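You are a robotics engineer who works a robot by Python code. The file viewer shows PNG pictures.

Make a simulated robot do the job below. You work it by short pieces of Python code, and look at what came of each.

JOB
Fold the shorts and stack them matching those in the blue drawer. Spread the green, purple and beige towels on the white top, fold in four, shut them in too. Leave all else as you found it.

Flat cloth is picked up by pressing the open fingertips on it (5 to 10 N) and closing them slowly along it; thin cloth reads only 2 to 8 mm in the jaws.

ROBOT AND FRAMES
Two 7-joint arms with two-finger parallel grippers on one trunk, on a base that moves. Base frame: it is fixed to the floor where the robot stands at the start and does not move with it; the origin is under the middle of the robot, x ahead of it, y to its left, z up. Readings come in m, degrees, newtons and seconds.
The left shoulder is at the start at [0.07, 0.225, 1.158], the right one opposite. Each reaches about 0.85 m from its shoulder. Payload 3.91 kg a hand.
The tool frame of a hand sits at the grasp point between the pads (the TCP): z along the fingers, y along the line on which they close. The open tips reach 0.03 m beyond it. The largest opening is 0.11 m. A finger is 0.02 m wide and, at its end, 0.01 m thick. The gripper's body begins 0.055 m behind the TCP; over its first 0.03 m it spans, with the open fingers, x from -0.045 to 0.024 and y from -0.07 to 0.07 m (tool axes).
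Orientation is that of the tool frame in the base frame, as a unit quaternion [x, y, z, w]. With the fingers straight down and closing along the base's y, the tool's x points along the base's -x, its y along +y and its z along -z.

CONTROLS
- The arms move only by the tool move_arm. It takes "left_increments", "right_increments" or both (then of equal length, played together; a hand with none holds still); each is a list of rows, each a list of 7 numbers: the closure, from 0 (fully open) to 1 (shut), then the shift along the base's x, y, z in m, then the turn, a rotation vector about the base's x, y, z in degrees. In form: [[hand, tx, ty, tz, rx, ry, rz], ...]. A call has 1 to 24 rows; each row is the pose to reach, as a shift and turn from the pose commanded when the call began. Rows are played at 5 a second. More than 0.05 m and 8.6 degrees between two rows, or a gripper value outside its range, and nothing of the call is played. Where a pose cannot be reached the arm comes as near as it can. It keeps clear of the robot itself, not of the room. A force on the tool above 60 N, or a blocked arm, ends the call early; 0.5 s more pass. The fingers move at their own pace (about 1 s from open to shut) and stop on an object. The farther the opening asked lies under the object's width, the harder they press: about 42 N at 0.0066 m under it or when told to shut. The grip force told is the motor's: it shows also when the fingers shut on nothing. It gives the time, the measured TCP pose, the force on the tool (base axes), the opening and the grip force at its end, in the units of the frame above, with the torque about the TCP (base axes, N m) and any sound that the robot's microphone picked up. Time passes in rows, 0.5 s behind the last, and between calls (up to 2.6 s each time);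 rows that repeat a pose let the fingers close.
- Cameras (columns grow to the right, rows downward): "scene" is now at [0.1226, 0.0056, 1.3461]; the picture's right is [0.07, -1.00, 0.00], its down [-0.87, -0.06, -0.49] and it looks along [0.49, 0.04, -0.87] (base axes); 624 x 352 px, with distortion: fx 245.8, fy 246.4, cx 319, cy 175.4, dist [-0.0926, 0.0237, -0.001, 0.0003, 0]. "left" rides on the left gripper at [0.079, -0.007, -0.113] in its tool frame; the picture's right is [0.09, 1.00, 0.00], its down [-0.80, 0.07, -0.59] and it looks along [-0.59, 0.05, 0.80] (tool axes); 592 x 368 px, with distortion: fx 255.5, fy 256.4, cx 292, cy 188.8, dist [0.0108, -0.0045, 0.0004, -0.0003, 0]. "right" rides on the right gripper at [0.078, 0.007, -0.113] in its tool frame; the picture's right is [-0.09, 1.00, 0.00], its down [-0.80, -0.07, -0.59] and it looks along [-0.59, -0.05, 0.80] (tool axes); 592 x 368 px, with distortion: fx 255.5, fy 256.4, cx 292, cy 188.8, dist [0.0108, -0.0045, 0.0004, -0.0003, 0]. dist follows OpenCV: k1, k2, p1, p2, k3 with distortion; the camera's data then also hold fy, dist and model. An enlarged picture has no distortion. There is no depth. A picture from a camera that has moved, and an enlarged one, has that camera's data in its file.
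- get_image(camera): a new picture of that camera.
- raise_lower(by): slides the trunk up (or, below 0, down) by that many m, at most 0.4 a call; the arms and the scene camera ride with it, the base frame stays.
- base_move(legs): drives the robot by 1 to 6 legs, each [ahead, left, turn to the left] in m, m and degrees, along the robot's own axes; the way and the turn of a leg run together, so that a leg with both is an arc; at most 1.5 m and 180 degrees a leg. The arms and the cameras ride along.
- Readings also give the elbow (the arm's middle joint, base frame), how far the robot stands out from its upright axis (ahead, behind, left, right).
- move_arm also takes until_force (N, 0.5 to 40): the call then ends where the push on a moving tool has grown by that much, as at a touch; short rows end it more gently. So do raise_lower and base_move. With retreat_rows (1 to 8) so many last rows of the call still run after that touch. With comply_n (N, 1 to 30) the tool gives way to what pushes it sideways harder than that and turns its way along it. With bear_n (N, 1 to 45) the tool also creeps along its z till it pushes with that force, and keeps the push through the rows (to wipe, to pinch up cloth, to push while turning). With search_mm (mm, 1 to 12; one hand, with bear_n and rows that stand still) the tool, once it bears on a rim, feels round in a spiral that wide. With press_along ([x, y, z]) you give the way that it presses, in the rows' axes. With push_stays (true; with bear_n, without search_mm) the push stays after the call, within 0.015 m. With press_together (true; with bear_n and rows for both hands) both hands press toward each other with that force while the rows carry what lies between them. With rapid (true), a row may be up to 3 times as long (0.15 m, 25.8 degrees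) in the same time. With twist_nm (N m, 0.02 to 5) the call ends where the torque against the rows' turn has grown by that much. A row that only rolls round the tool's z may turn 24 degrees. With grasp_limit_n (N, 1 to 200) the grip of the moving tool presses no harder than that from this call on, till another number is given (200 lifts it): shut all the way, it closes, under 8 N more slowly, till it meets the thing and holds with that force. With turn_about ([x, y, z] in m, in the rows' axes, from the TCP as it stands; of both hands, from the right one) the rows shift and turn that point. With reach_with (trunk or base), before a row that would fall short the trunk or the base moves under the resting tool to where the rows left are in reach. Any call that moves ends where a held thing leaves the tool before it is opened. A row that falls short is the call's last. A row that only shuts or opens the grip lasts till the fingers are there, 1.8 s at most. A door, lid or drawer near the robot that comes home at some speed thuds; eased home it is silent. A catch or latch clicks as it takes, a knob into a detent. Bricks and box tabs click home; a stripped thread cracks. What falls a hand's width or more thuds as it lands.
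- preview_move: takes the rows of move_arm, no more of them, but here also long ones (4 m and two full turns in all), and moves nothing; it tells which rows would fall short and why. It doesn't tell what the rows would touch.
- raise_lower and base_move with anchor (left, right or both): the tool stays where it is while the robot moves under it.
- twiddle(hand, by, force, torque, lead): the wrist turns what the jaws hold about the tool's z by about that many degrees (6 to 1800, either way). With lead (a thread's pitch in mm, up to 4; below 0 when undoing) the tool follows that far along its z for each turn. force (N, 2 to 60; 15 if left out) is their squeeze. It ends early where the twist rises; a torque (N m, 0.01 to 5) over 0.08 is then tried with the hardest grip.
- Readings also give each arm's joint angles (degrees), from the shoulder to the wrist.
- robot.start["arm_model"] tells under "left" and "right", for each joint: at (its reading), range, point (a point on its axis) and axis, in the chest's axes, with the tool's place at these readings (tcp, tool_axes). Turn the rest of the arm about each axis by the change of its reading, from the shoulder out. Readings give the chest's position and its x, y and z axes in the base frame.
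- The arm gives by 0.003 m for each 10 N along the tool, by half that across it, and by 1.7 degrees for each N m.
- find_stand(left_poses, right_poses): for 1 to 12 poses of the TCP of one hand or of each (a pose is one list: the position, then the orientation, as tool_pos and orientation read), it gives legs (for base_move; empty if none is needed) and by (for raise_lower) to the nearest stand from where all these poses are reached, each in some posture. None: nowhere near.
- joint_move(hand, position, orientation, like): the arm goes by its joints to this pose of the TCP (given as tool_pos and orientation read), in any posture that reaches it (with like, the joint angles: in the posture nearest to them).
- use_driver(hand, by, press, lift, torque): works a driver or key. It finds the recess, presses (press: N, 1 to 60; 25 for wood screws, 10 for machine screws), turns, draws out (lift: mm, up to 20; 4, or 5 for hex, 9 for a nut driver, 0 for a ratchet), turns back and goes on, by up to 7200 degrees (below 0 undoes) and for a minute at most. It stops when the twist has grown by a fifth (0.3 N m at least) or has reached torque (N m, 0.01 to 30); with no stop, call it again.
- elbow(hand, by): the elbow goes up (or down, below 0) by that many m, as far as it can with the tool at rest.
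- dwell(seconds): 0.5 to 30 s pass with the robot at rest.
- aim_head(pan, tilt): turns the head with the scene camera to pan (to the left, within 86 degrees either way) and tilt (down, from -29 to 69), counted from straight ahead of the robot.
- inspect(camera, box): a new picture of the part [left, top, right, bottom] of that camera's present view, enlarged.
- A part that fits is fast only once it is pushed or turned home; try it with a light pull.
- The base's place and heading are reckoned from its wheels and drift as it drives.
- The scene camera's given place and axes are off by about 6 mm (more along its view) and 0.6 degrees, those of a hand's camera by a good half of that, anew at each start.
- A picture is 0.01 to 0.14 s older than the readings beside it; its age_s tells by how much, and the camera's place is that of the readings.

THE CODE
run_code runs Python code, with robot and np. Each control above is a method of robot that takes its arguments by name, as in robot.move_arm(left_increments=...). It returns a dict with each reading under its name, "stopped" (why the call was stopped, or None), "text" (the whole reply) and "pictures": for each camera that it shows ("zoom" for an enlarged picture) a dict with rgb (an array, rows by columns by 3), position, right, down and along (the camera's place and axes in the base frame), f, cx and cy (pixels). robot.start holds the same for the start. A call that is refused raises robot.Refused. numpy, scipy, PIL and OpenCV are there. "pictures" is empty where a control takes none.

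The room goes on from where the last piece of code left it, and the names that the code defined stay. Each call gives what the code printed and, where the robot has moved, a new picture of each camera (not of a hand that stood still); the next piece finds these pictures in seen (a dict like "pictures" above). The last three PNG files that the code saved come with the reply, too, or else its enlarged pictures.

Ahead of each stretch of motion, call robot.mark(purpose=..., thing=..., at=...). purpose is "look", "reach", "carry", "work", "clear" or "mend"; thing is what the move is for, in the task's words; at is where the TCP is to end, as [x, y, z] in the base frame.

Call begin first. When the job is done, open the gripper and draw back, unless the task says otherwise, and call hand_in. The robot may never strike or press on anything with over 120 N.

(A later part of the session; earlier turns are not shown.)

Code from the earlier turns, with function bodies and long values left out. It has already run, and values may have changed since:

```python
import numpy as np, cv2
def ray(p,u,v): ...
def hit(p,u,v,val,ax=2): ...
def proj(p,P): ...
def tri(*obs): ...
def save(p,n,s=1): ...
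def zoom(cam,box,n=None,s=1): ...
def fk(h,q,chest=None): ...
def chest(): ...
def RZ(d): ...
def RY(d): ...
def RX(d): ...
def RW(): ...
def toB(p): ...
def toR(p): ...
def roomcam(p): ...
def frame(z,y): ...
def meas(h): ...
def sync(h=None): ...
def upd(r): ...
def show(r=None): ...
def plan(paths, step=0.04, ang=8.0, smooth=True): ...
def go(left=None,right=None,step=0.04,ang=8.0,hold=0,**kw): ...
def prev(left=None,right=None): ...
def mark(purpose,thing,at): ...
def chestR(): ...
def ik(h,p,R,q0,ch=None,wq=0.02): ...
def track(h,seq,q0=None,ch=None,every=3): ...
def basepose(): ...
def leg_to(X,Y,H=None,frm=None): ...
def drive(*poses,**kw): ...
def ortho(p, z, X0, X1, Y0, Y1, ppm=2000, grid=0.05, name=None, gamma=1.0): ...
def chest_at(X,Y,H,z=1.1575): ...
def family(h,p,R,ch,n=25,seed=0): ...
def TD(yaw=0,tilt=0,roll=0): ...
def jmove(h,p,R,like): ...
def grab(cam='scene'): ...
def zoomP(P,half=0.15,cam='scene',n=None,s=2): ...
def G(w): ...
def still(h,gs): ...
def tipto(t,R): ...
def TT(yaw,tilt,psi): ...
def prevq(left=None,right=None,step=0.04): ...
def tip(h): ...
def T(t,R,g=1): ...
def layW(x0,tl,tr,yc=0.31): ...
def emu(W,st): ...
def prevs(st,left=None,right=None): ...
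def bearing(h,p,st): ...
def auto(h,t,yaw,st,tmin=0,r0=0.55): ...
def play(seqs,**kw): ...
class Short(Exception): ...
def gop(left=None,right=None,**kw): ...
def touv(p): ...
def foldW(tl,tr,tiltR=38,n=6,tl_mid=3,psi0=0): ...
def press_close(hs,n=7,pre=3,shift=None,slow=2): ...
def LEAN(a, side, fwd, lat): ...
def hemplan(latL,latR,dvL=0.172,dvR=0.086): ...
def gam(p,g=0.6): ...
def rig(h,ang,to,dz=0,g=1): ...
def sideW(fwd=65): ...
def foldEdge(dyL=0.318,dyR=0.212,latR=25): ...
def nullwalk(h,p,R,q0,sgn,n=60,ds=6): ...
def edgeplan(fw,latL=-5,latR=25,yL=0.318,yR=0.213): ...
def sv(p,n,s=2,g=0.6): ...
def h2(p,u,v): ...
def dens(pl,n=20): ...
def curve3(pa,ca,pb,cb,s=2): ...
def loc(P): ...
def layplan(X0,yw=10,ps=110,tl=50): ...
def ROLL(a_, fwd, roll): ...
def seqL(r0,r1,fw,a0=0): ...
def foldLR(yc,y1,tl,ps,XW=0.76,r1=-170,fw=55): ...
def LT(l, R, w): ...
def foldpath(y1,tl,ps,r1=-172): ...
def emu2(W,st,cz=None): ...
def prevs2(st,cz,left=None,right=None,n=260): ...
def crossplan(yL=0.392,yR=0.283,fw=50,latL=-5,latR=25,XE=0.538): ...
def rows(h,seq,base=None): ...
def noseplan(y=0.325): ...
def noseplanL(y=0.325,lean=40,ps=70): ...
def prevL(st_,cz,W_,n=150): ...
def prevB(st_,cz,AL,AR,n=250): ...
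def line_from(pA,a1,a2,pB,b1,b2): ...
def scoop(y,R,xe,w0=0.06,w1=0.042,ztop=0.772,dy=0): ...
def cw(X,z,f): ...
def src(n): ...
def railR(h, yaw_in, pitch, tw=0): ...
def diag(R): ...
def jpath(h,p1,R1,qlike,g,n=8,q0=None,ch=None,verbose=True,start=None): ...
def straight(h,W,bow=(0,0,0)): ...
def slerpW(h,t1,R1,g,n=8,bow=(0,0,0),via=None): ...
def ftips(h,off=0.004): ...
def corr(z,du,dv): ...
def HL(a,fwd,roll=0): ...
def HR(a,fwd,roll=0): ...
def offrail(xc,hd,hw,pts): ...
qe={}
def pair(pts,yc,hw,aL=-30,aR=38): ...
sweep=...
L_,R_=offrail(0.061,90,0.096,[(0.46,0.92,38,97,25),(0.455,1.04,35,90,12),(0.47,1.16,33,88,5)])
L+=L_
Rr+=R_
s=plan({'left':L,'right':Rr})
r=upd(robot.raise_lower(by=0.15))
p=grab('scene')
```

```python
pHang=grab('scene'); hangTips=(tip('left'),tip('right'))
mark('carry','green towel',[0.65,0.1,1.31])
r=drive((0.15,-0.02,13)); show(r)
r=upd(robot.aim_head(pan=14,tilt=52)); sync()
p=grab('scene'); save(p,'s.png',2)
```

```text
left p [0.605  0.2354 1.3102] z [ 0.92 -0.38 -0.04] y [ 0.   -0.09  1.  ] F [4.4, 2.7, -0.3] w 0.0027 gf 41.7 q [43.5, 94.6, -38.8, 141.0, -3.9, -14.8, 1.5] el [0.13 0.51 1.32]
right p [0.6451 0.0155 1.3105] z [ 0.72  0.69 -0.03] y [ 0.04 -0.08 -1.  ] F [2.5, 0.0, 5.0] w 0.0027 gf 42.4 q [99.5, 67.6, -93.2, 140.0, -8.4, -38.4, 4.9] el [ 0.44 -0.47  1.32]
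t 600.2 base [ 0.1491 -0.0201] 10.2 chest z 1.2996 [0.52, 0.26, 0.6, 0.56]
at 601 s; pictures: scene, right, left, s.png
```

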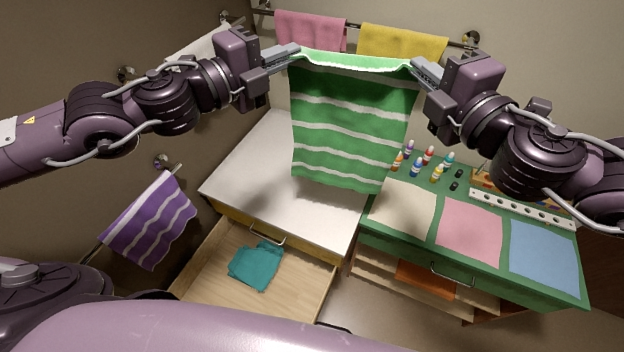

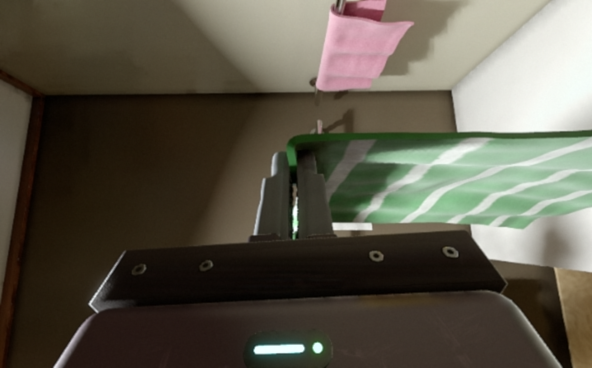

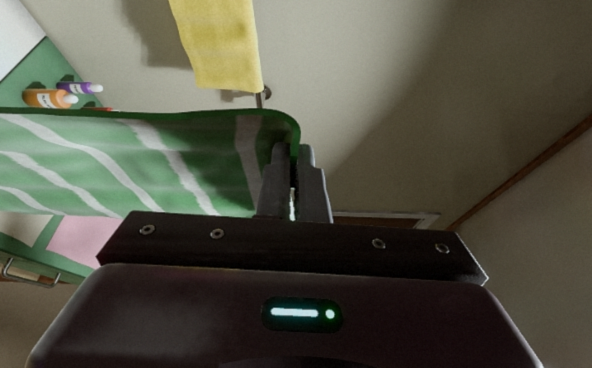

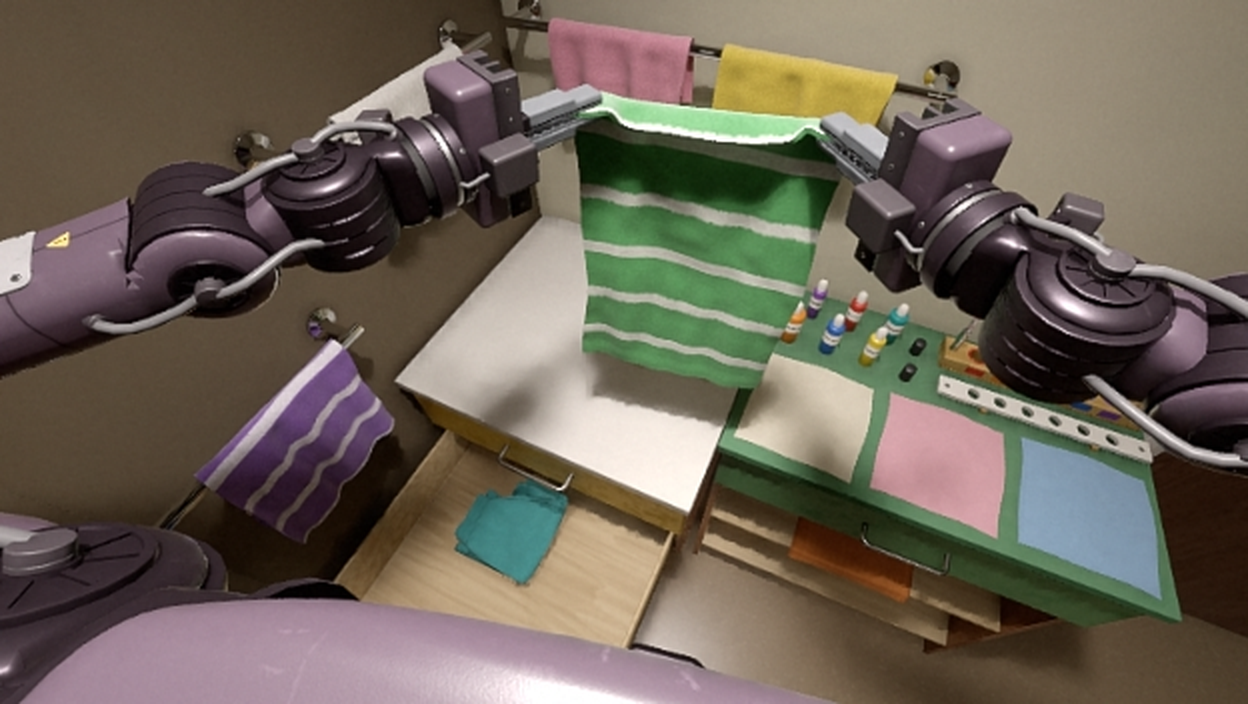

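```python
pS=grab('scene')
for h in('left','right'): print(h,(proj(pS,ftips(h))*2).round(0))
zT=roomcam(zoom('scene',(185,95,415,275),'zT.png',2))
print(zT['rgb'].shape)
for nm,uv in dict(FL=(396,381),FR=(689,512),BL=(544,214)).items(): print(nm,hit(pS,uv[0]/2,uv[1]/2,0.76).round(3))
print(pS['position'])
```

```text
left [[595. 110.]
 [596.  97.]]
right [[831. 126.]
 [829. 139.]]
(350, 624, 3)
FL [0.549 0.641 0.76 ]
FR [0.547 0.06  0.76 ]
BL [1.091 0.646 0.76 ]
[0.2757 0.0232 1.4991]
at 601 s; pictures: zT.png
```

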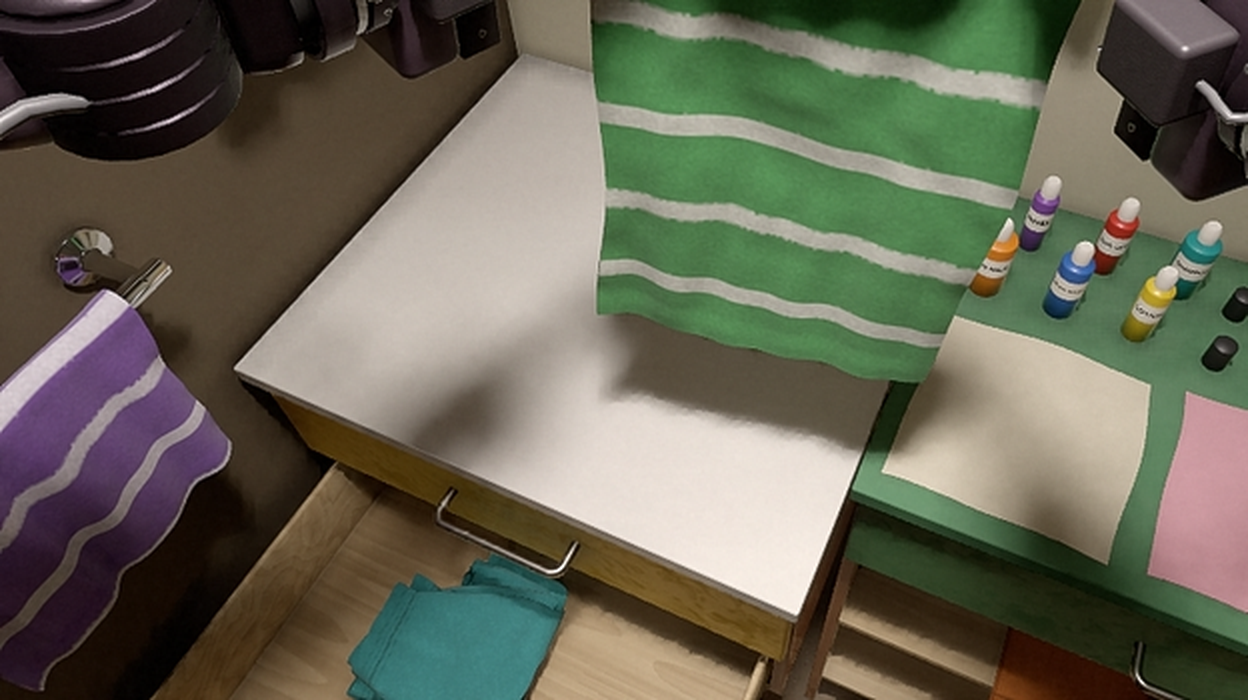

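```python
pL=grab('left');pR=grab('right')
for nm,uv in dict(FL=(235,368),FR=(796,615),BL=(523,54),Rmid=(890,385)).items(): print(nm,hit(zT,uv[0]/2,uv[1]/2,0.76).round(4))
print('tips',tip('left'),tip('right'))
# bottom corners on the plane of the hanging towel
tl,tr=tip('left'),tip('right'); u=(tl-tr)/np.linalg.norm(tl-tr); nf=np.array([u[1],-u[0],0])
def hitplane(p,u_,v_,P0,n):
    o,d=ray(p,u_,v_); return o+d*((P0-o)@n)/(d@n)
for off in(0.0,0.01,0.02):
    a=hitplane(zT,598/2,313/2,tl+nf*off,nf); b=hitplane(zT,921/2,383/2,tl+nf*off,nf); print(off,a.round(3),b.round(3),np.linalg.norm(a-b).round(3))
print('pink',tri((pL,334,10),h2(pS,549,20)),tri((pL,318,90),h2(pS,693,38)))
print('pink2',tri((pL,317,90),h2(pS,549,20)),tri((pL,330,12),h2(pS,693,38)))
print('yellow',tri((pR,262,90),h2(pS,898,76)))
print('G bottom R from left cam',tri((pL,528,226),h2(zT,921,383)))
sv(pL,'l.png',2,0.8); sv(pR,'r.png',2,0.8)
```

```text
FL [0.5494 0.6428 0.76  ]
FR [0.5472 0.0616 0.76  ]
BL [1.0891 0.6444 0.76  ]
Rmid [0.7921 0.0583 0.76  ]
tips [0.6329 0.2238 1.309 ] [0.6672 0.0361 1.3094]
0.0 [0.625 0.265 0.959] [0.668 0.03  0.952] 0.239
0.01 [0.634 0.271 0.945] [0.678 0.03  0.938] 0.246
0.02 [0.643 0.278 0.931] [0.689 0.03  0.924] 0.252
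pink (array([0.6817, 0.2887, 1.3402]), [0.010839825967664005, 0.010839825967664167]) (array([0.7492, 0.1819, 1.3305]), [0.0007095658368742563, 0.0007095658368736847])
pink2 (array([0.6499, 0.2676, 1.3417]), [0.02028986142591125, 0.02028986142591134]) (array([0.8141, 0.2122, 1.3244]), [0.01961124077416988, 0.019611240774169907])
yellow (array([0.6977, 0.0043, 1.3367]), [0.011939133477517738, 0.011939133477517879])
G bottom R from left cam (array([0.5011, 0.1255, 1.3703]), [0.1471558965417086, 0.14715589654170855])
at 601 s; pictures: l.png, r.png
```

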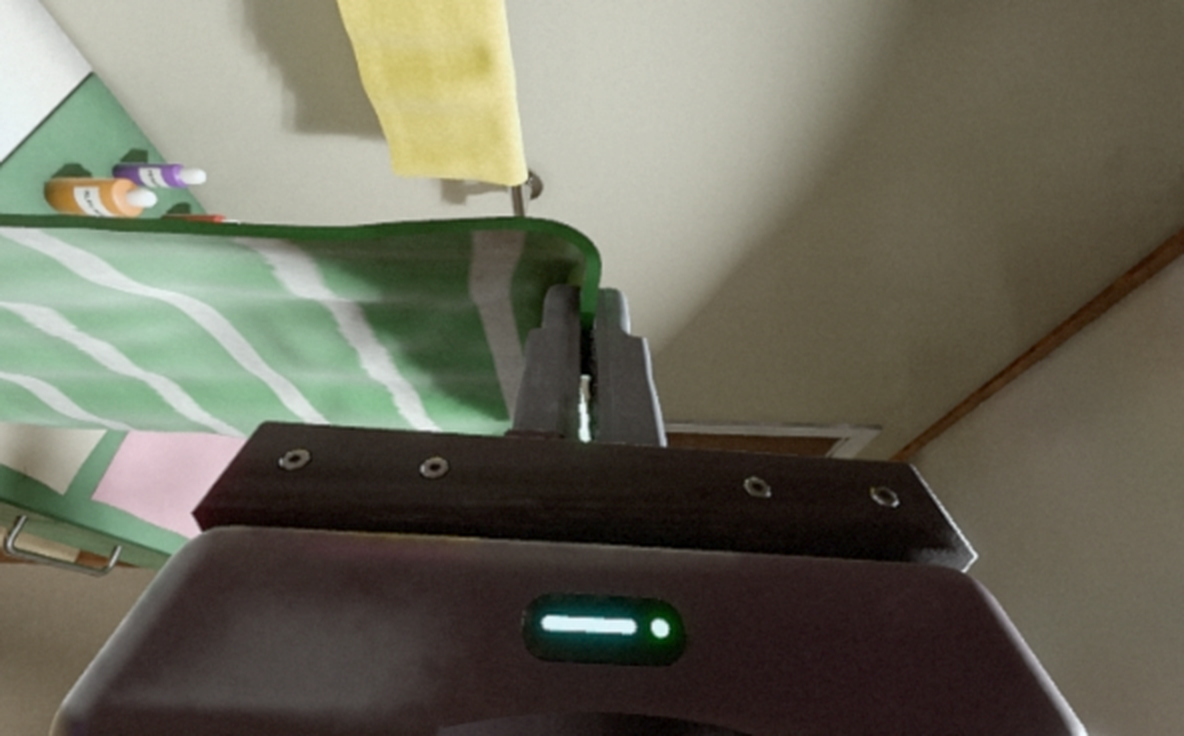

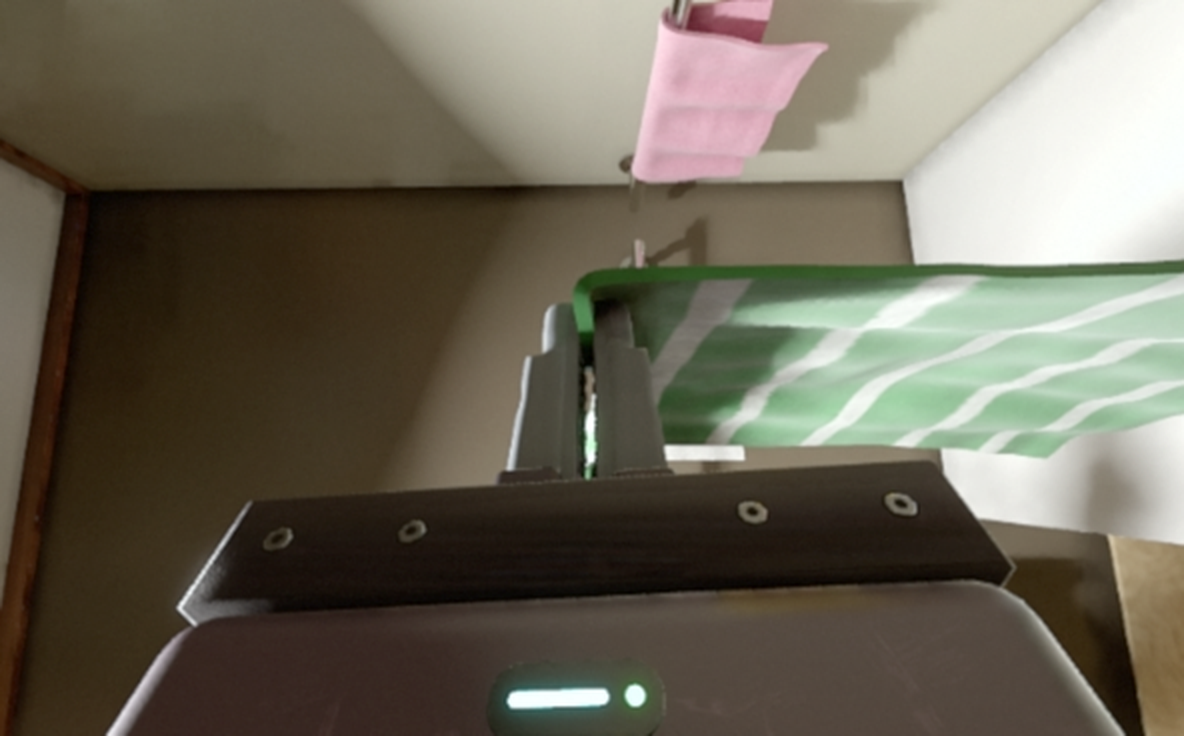

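```python
print('pink topL',tri(h2(pR,634,178),h2(pS,549,20)),'topR',tri(h2(pR,664,14),h2(pS,693,38)))
print('pink botR on X=1.03',hit(pR,826/2,46/2,1.02,0))
print('yellow topR',tri(h2(pL,526,180),h2(pS,898,76)))
print('G bottom L',tri(h2(pR,1048,457),h2(zT,598,313)))
print('BL corner from right cam',hit(pR,904/2,180/2,0.76),' edge',hit(pR,1184/2,543/2,0.76),hit(pR,990/2,519/2,0.76))
print('BR corner from left cam',hit(pL,92/2,72/2,0.76))
```

```text
pink topL (array([0.9959, 0.503 , 1.2296]), [0.005508625867801125, 0.005508625867800893]) topR (array([1.0146, 0.2722, 1.2292]), [0.0054034787845413665, 0.005403478784541119])
pink botR on X=1.03 [1.02   0.3177 1.0554]
yellow topR (array([ 1.0044, -0.0157,  1.235 ]), [0.004582825706668459, 0.00458282570666859])
G bottom L (array([0.6185, 0.2597, 0.9642]), [0.003518254843874907, 0.003518254843874952])
BL corner from right cam [1.0679 0.6429 0.76  ]  edge [0.5367 0.3542 0.76  ] [0.5368 0.5744 0.76  ]
BR corner from left cam [1.0822 0.0501 0.76  ]
at 601 s; pictures: none, as the robot has not moved
```

```python
yc=0.225; hw=0.0965
out=[(0.78,1.24,88,-24,43),(0.90,1.15,86,-22,43),(0.935,1.125,85,-22,43),(0.915,1.108,84,-22,43),(0.885,1.082,82,-22,44)]
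rest=[(0.73,0.93,64,-26,46),(0.568,0.771,45,-30,48)]
L,Rr=pair(out+rest,yc,hw); print(prevq(L,Rr))
s=plan({'left':L,'right':Rr})
for h in s: print(h); track(h,s[h],every=4)
```

```text
every row is in reach
left
0 [0.64 0.26 1.3 ] [ 42.  88. -40. 133.  -5. -11.  -3.] err 0.2 0.0 el [0.15 0.51 1.29]
4 [0.76 0.33 1.24] [ 47.  66. -46. 101. -10.   5. -15.] err 0.2 0.1 el [0.24 0.5  1.22]
8 [0.89 0.33 1.14] [ 58.  40. -55.  64. -11.  12. -29.] err 0.3 0.1 el [0.35 0.43 1.18]
12 [0.81 0.33 1.04] [ 46.  50. -58.  77.  -9.   9. -29.] err 0.1 0.0 el [0.29 0.46 1.16]
16 [0.69 0.33 0.93] [ 34.  62. -63.  90.  -8.   6. -30.] err 0.0 0.0 el [0.23 0.48 1.18]
20 [0.58 0.33 0.82] [ 25.  67. -70.  93.  -6.   3. -35.] err 0.0 0.0 el [0.19 0.49 1.18]
21 [0.55 0.33 0.79] [ 23.  67. -71.  92.  -6.   2. -36.] err 0.0 0.0 el [0.19 0.49 1.18]
right
0 [0.67 0.03 1.3 ] [ 97.  62. -95. 134.  -3. -39.   1.] err 0.2 0.1 el [ 0.46 -0.45  1.32]
4 [0.76 0.11 1.24] [ 89.  41. -99. 108.  10. -34.  -3.] err 0.1 0.0 el [ 0.53 -0.36  1.29]
8 [0.89 0.11 1.14] [  81.   28. -102.   73.   14.  -13.   -2.] err 0.2 0.1 el [ 0.55 -0.3   1.25]
12 [0.81 0.11 1.04] [  76.   31. -108.   84.   15.  -20.   -6.] err 0.1 0.0 el [ 0.54 -0.32  1.23]
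16 [0.7  0.11 0.93] [  69.   31. -114.   94.   13.  -31.   -8.] err 0.0 0.0 el [ 0.53 -0.32  1.2 ]
20 [0.58 0.11 0.82] [  59.   24. -118.   94.   10.  -40.   -8.] err 0.0 0.0 el [ 0.51 -0.29  1.15]
21 [0.55 0.11 0.79] [  56.   22. -119.   92.    8.  -42.   -7.] err 0.0 0.0 el [ 0.51 -0.28  1.13]
at 601 s; pictures: scene
```

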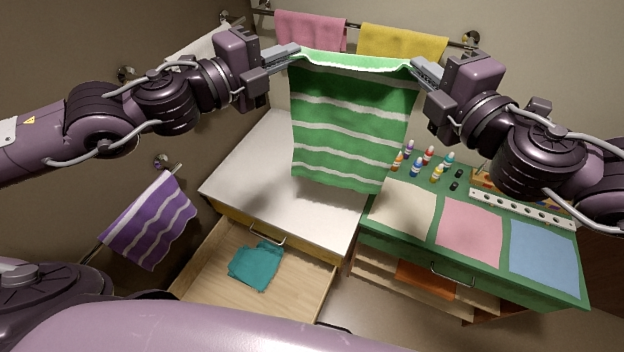

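```python
mark('work','green towel',[0.55,yc,0.79])
L,Rr=pair(out,yc,hw)
r=gop(L,Rr,step=[0.04,0.035,0.015,0.012,0.02]); show(r)
p=grab('scene'); save(p,'s.png',2)
```

```text
> left joints allow a turn about the tool's z of: [190.0, -300.0]
  > right joints allow a turn about the tool's z of: [260.0, -200.0]
left p [0.8579 0.3327 1.0873] z [ 0.92 -0.37 -0.14] y [ 0.13 -0.05  0.99] F [3.2, 2.1, -0.9] w 0.0027 gf 41.6 q [49.7, 43.6, -52.9, 70.2, -10.7, 10.3, -31.1] el [0.32 0.44 1.16]
right p [0.8633 0.1073 1.0862] z [ 0.71  0.69 -0.14] y [-0.1  -0.1  -0.99] F [0.6, 0.6, 4.5] w 0.0027 gf 41.9 q [77.7, 29.6, -105.1, 78.0, 16.4, -15.7, -4.3] el [ 0.54 -0.31  1.24]
t 605.9 base [ 0.1491 -0.0201] 10.2 chest z 1.2994 [0.79, 0.26, 0.5, 0.43]
at 606 s; pictures: scene, right, left, s.png
```

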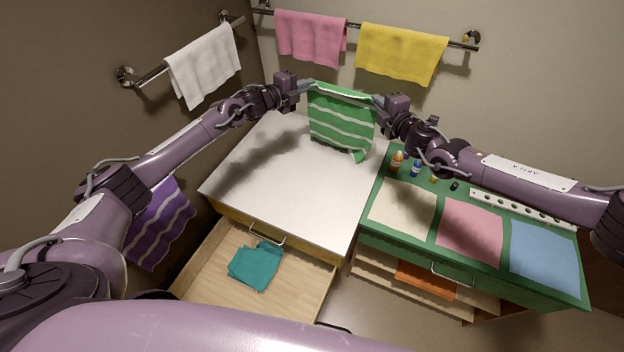

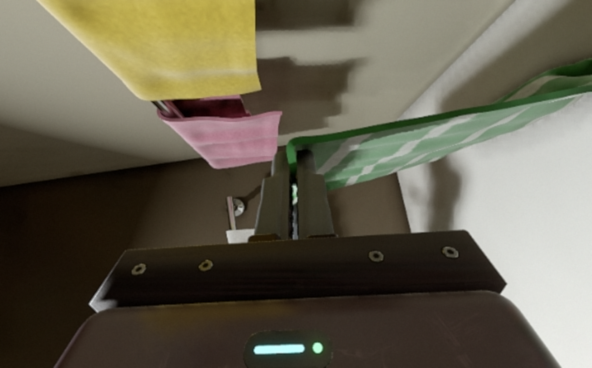

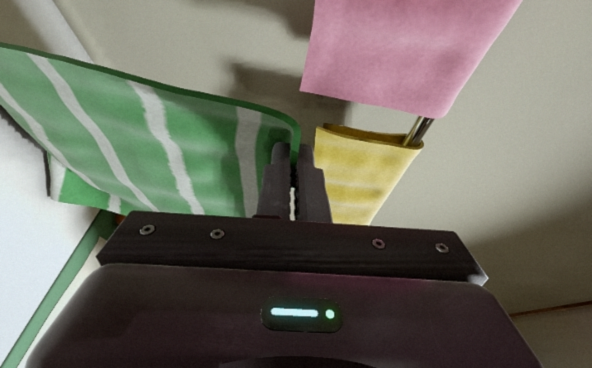

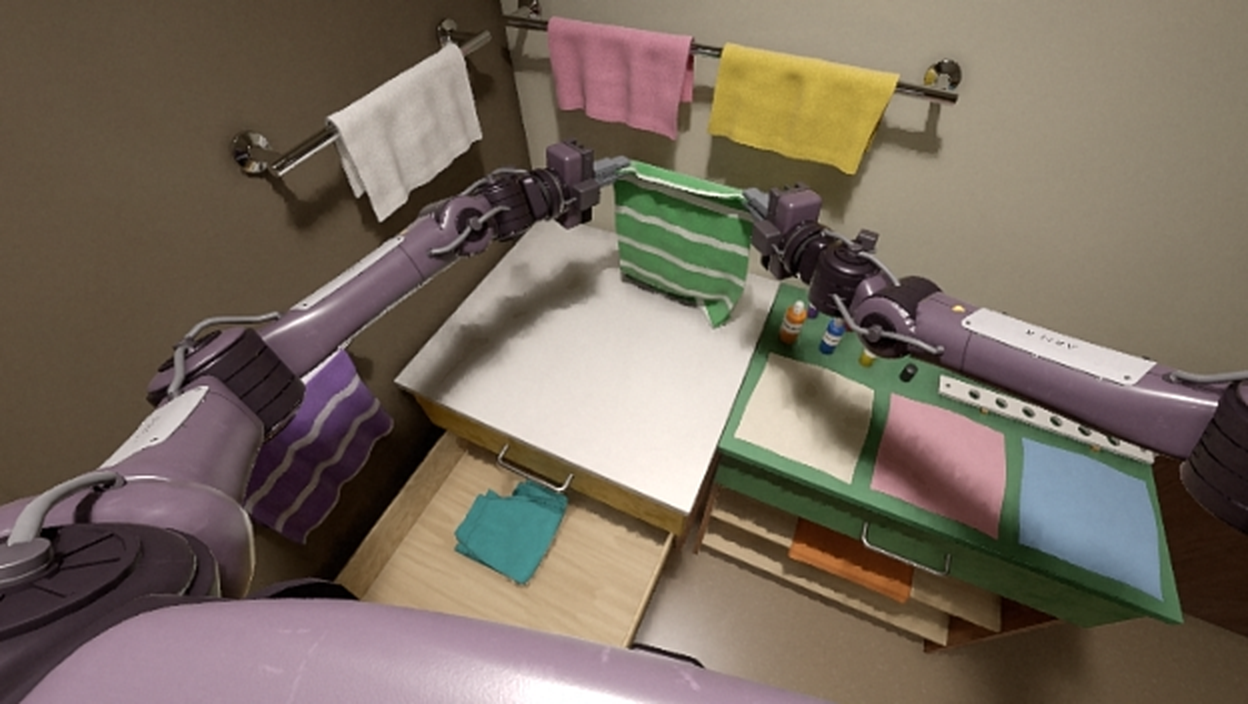

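```python
zT=roomcam(zoom('scene',(290,115,400,177),'zT.png',2))
zl=roomcam(zoom('left',(0,60,200,260),'zl.png',2))
zr=roomcam(zoom('right',(430,20,592,140),'zr.png',2))
```

```text
at 607 s; pictures: zT.png, zl.png, zr.png
```

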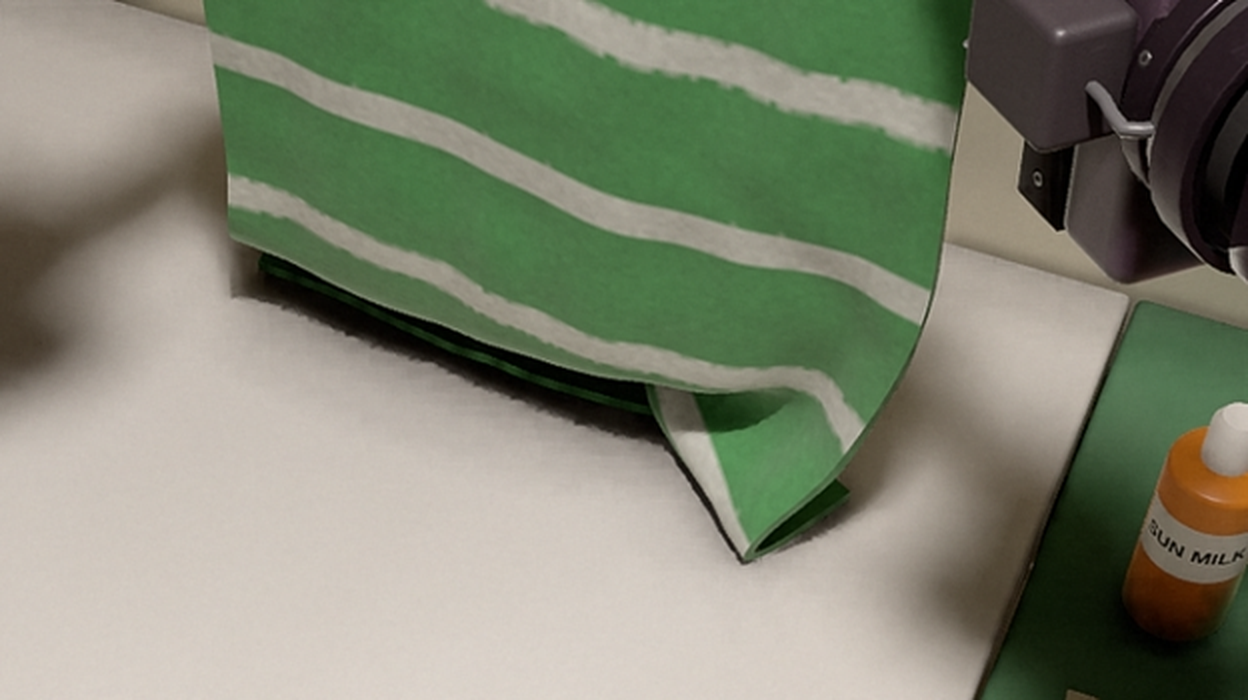

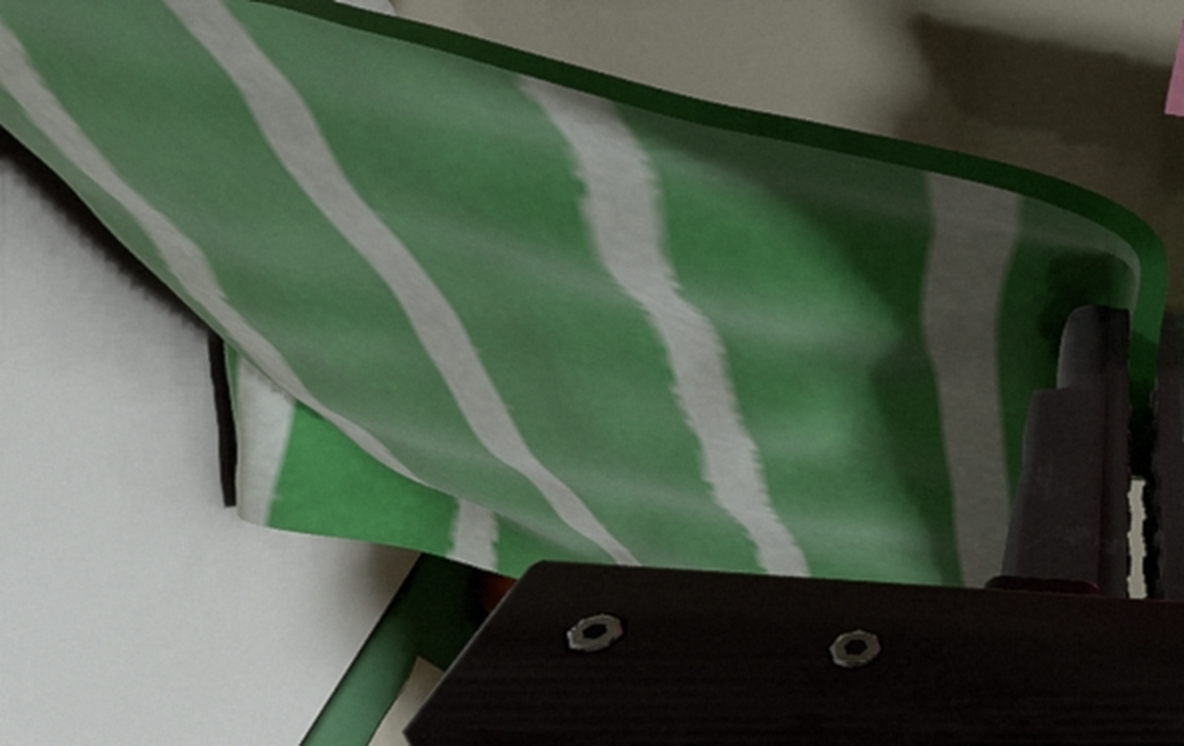

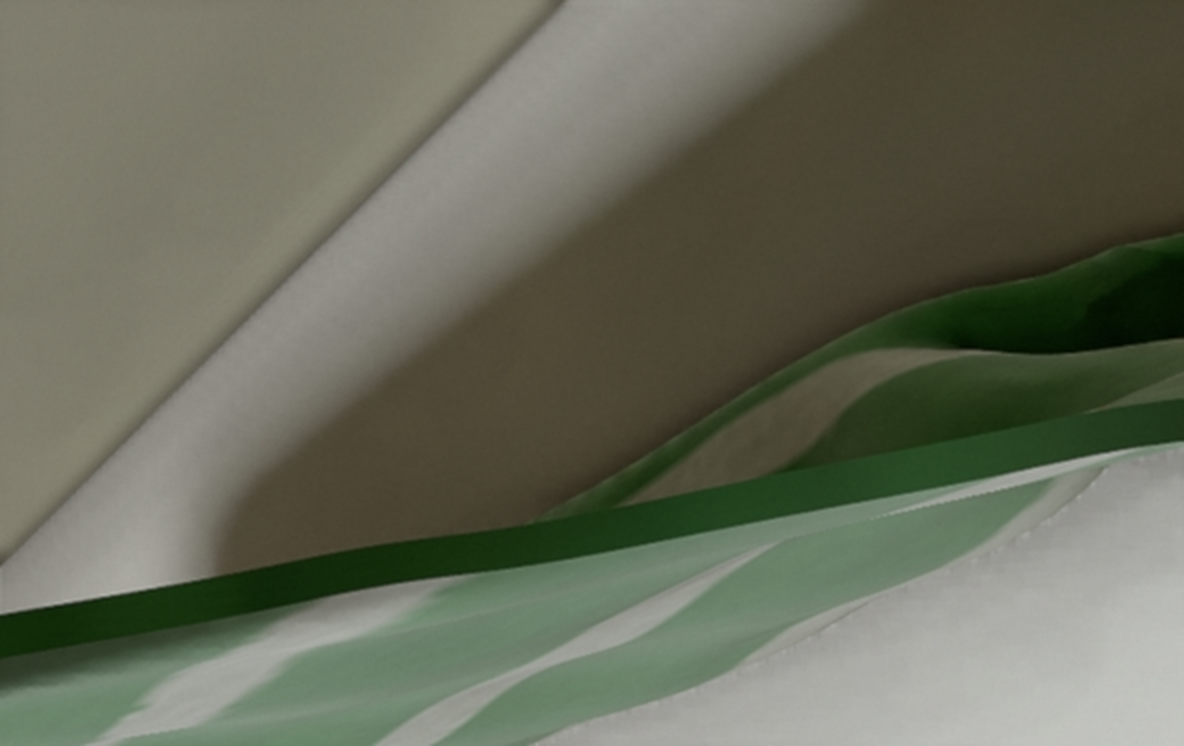

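```python
mark('mend','green towel',[0.90,yc,1.2])
L,Rr=pair([(0.905,1.14,85,-22,43),(0.93,1.195,86,-22,43)],yc,hw)
r=gop(L,Rr,step=0.03); show(r)
p=grab('scene'); save(p,'s.png',2)
zT=roomcam(zoom('scene',(280,55,420,177),'zT.png',2))
```

```text
> left joints allow a turn about the tool's z of: [200.0, -300.0]
  > right joints allow a turn about the tool's z of: [260.0, -210.0]
left p [0.9021 0.3328 1.1983] z [ 0.92 -0.38 -0.07] y [ 0.07 -0.03  1.  ] F [4.5, 2.8, -2.8] w 0.0027 gf 42.0 q [62.2, 39.2, -51.4, 64.1, -18.0, 9.3, -29.1] el [0.36 0.43 1.2 ]
right p [0.9079 0.1075 1.1978] z [ 0.73  0.68 -0.07] y [-0.05 -0.05 -1.  ] F [2.5, 0.2, 2.7] w 0.0027 gf 41.9 q [85.8, 29.1, -99.4, 74.5, 8.3, -12.9, 0.5] el [ 0.55 -0.31  1.28]
t 608.0 base [ 0.1491 -0.0201] 10.2 chest z 1.3014 [0.83, 0.26, 0.48, 0.43]
at 608 s; pictures: scene, right, left, s.png, zT.png
```

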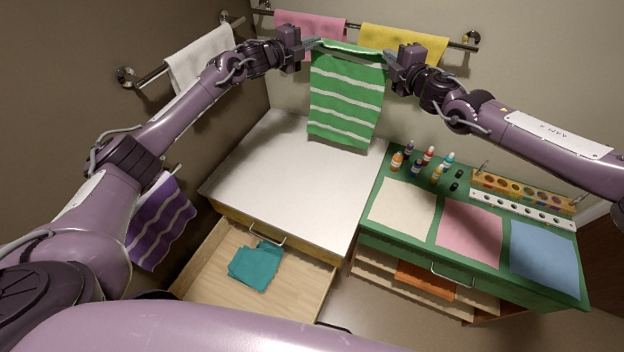

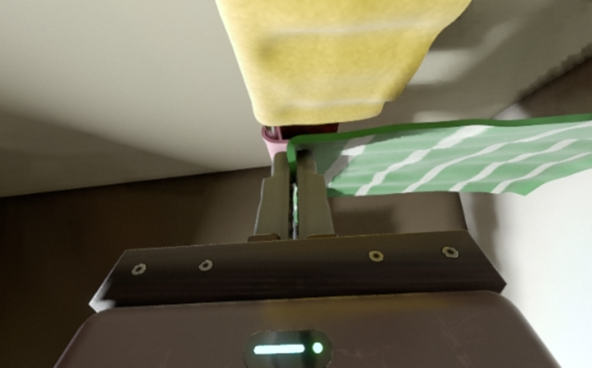

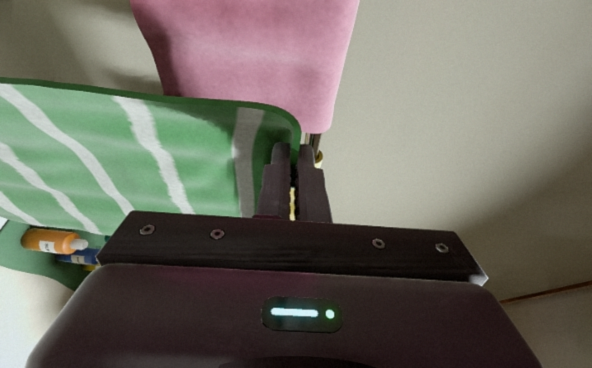

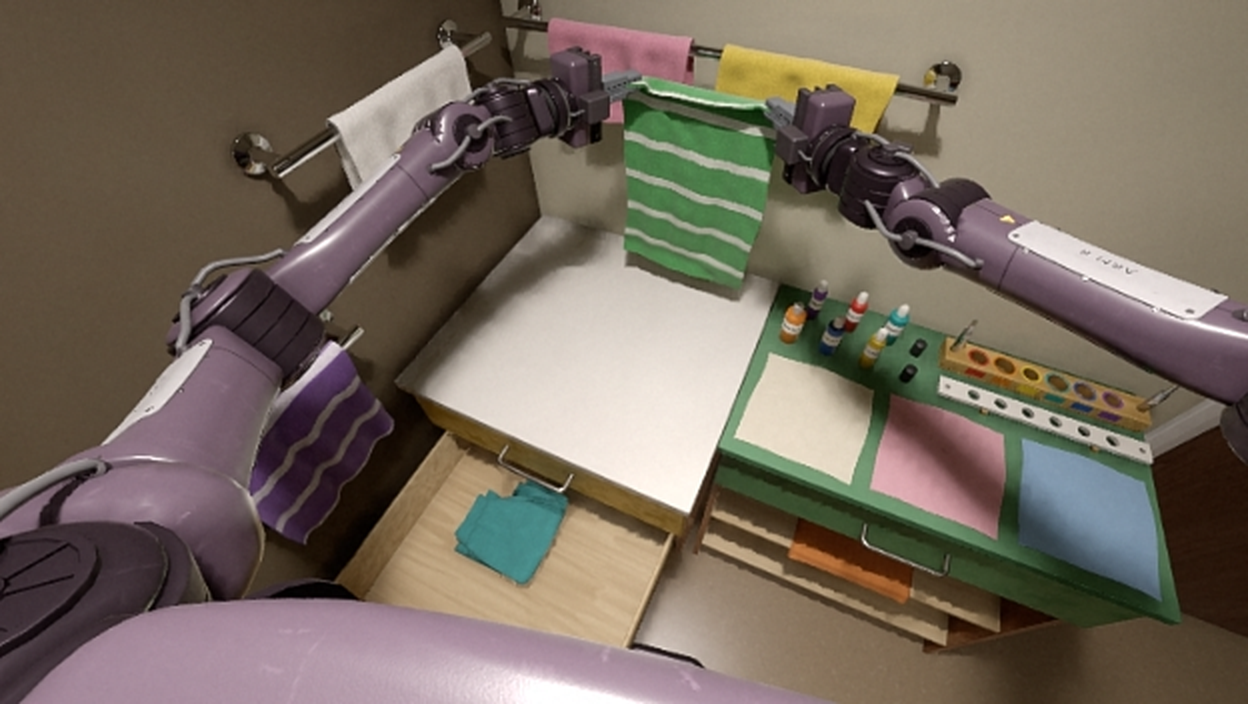

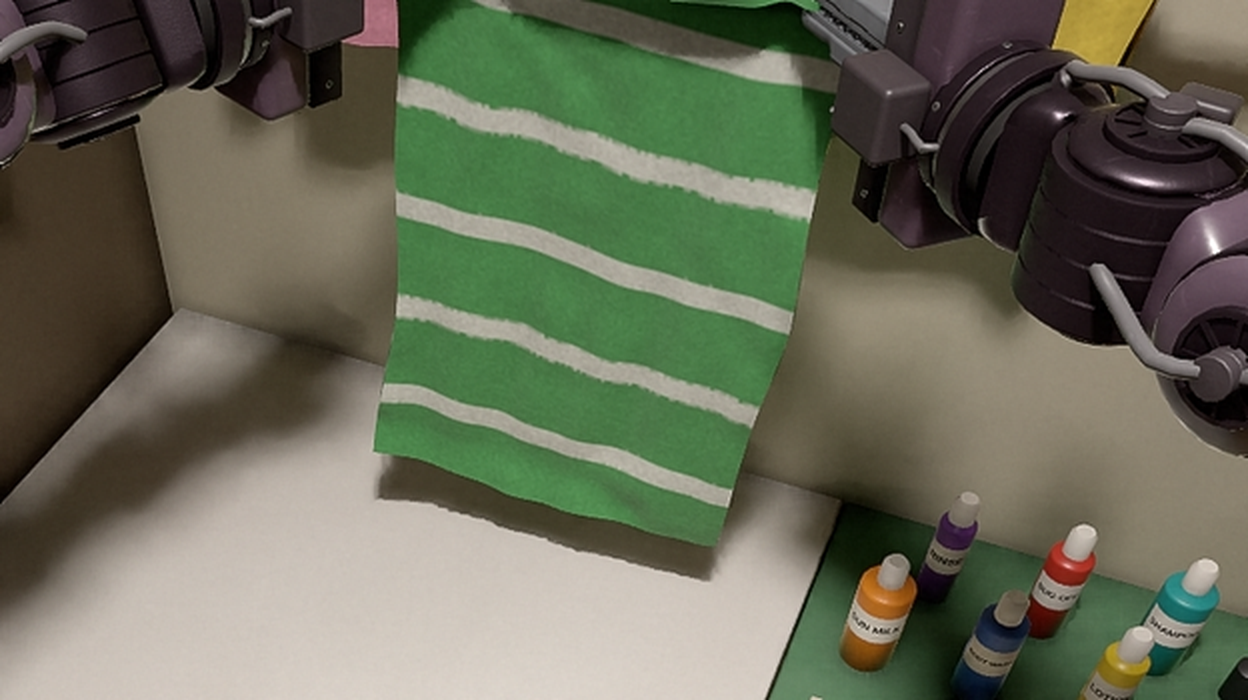

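```python
pR=grab('right');pS=grab('scene')
zT=roomcam(zoom('scene',(280,55,420,177),'zT.png',2))
sv(pR,'r.png',2,0.8)
print('shadow L',hit(zT,378/2,497/2,0.76).round(3),'R',hit(zT,708/2,578/2,0.76).round(3))
for X in(0.92,0.94,0.96): print(X,hit(zT,375/2,451/2,X,0).round(3),hit(zT,716/2,546/2,X,0).round(3))
print(tri((pR,526,195),h2(zT,375,451)))
for nm,uv in dict(s2=(398,92),s3=(397,205),s4=(397,307),s5=(385,393)).items(): print(nm,hit(zT,uv[0]/2,uv[1]/2,0.945,0).round(3))
```

```text
shadow L [0.951 0.385 0.76 ] R [0.975 0.128 0.76 ]
0.92 [0.92  0.368 0.839] [0.92  0.119 0.85 ]
0.94 [0.94  0.379 0.819] [0.94  0.122 0.829]
0.96 [0.96  0.39  0.798] [0.96  0.125 0.809]
(array([0.9013, 0.3571, 0.8552]), [0.0030011453456858447, 0.0030011453456856136])
s2 [0.945 0.354 1.095]
s3 [0.945 0.357 1.022]
s4 [0.945 0.36  0.947]
s5 [0.945 0.371 0.871]
at 611 s; pictures: zT.png, r.png
```

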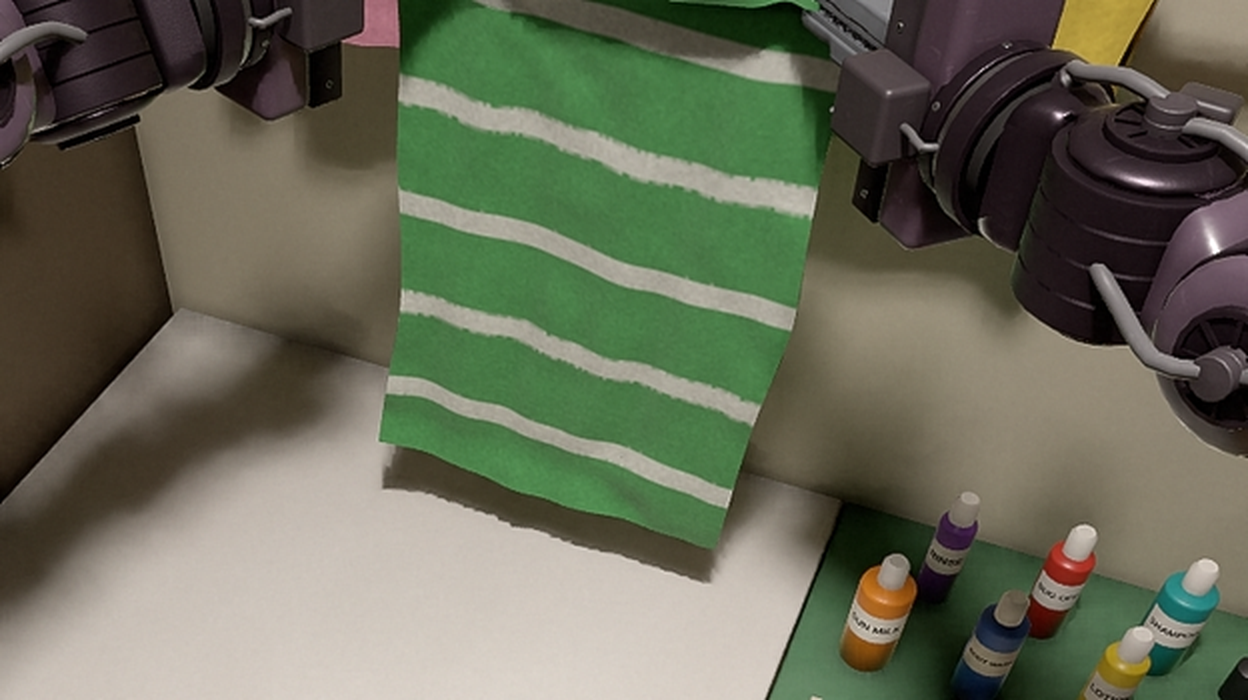

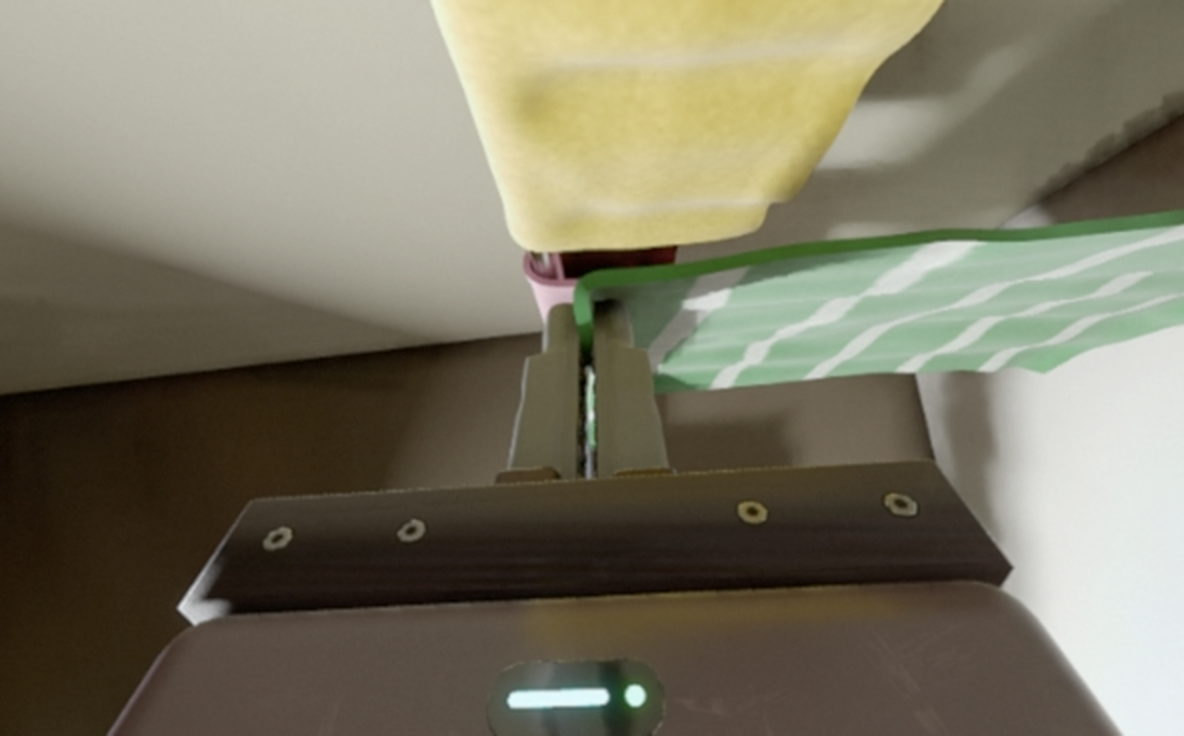

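```python
mark('work','green towel',[0.57,yc,0.82])
L,Rr=pair([(0.953,1.165,86,-22,43),(0.953,1.15,85,-22,43),(0.89,1.103,82,-22,44),(0.74,0.955,65,-26,46),(0.60,0.805,49,-30,48)],yc,hw)
r=gop(L,Rr,step=[0.02,0.015,0.028,0.033,0.03]); show(r)
p=grab('scene'); save(p,'s.png',2)
zT=zoomP([0.76,0.25,0.76],0.27,n='zT.png')
```

```text
> left joints allow a turn about the tool's z of: [140.0, -280.0]
  > right joints allow a turn about the tool's z of: [280.0, -200.0]
left p [0.5801 0.3329 0.826 ] z [ 0.65 -0.38 -0.66] y [ 0.57 -0.33  0.75] F [3.6, 1.2, 0.2] w 0.0027 gf 42.0 q [21.9, 67.3, -64.8, 94.2, -8.0, 3.5, -35.9] el [0.19 0.49 1.18]
right p [0.5848 0.1102 0.8253] z [ 0.51  0.56 -0.66] y [-0.44 -0.49 -0.76] F [2.0, 0.0, 3.8] w 0.0027 gf 41.8 q [60.6, 24.9, -119.4, 95.6, 10.7, -40.3, -8.1] el [ 0.51 -0.29  1.15]
t 615.2 base [ 0.1491 -0.0201] 10.2 chest z 1.299 [0.51, 0.26, 0.57, 0.41]
at 615 s; pictures: scene, right, left, s.png, zT.png
```

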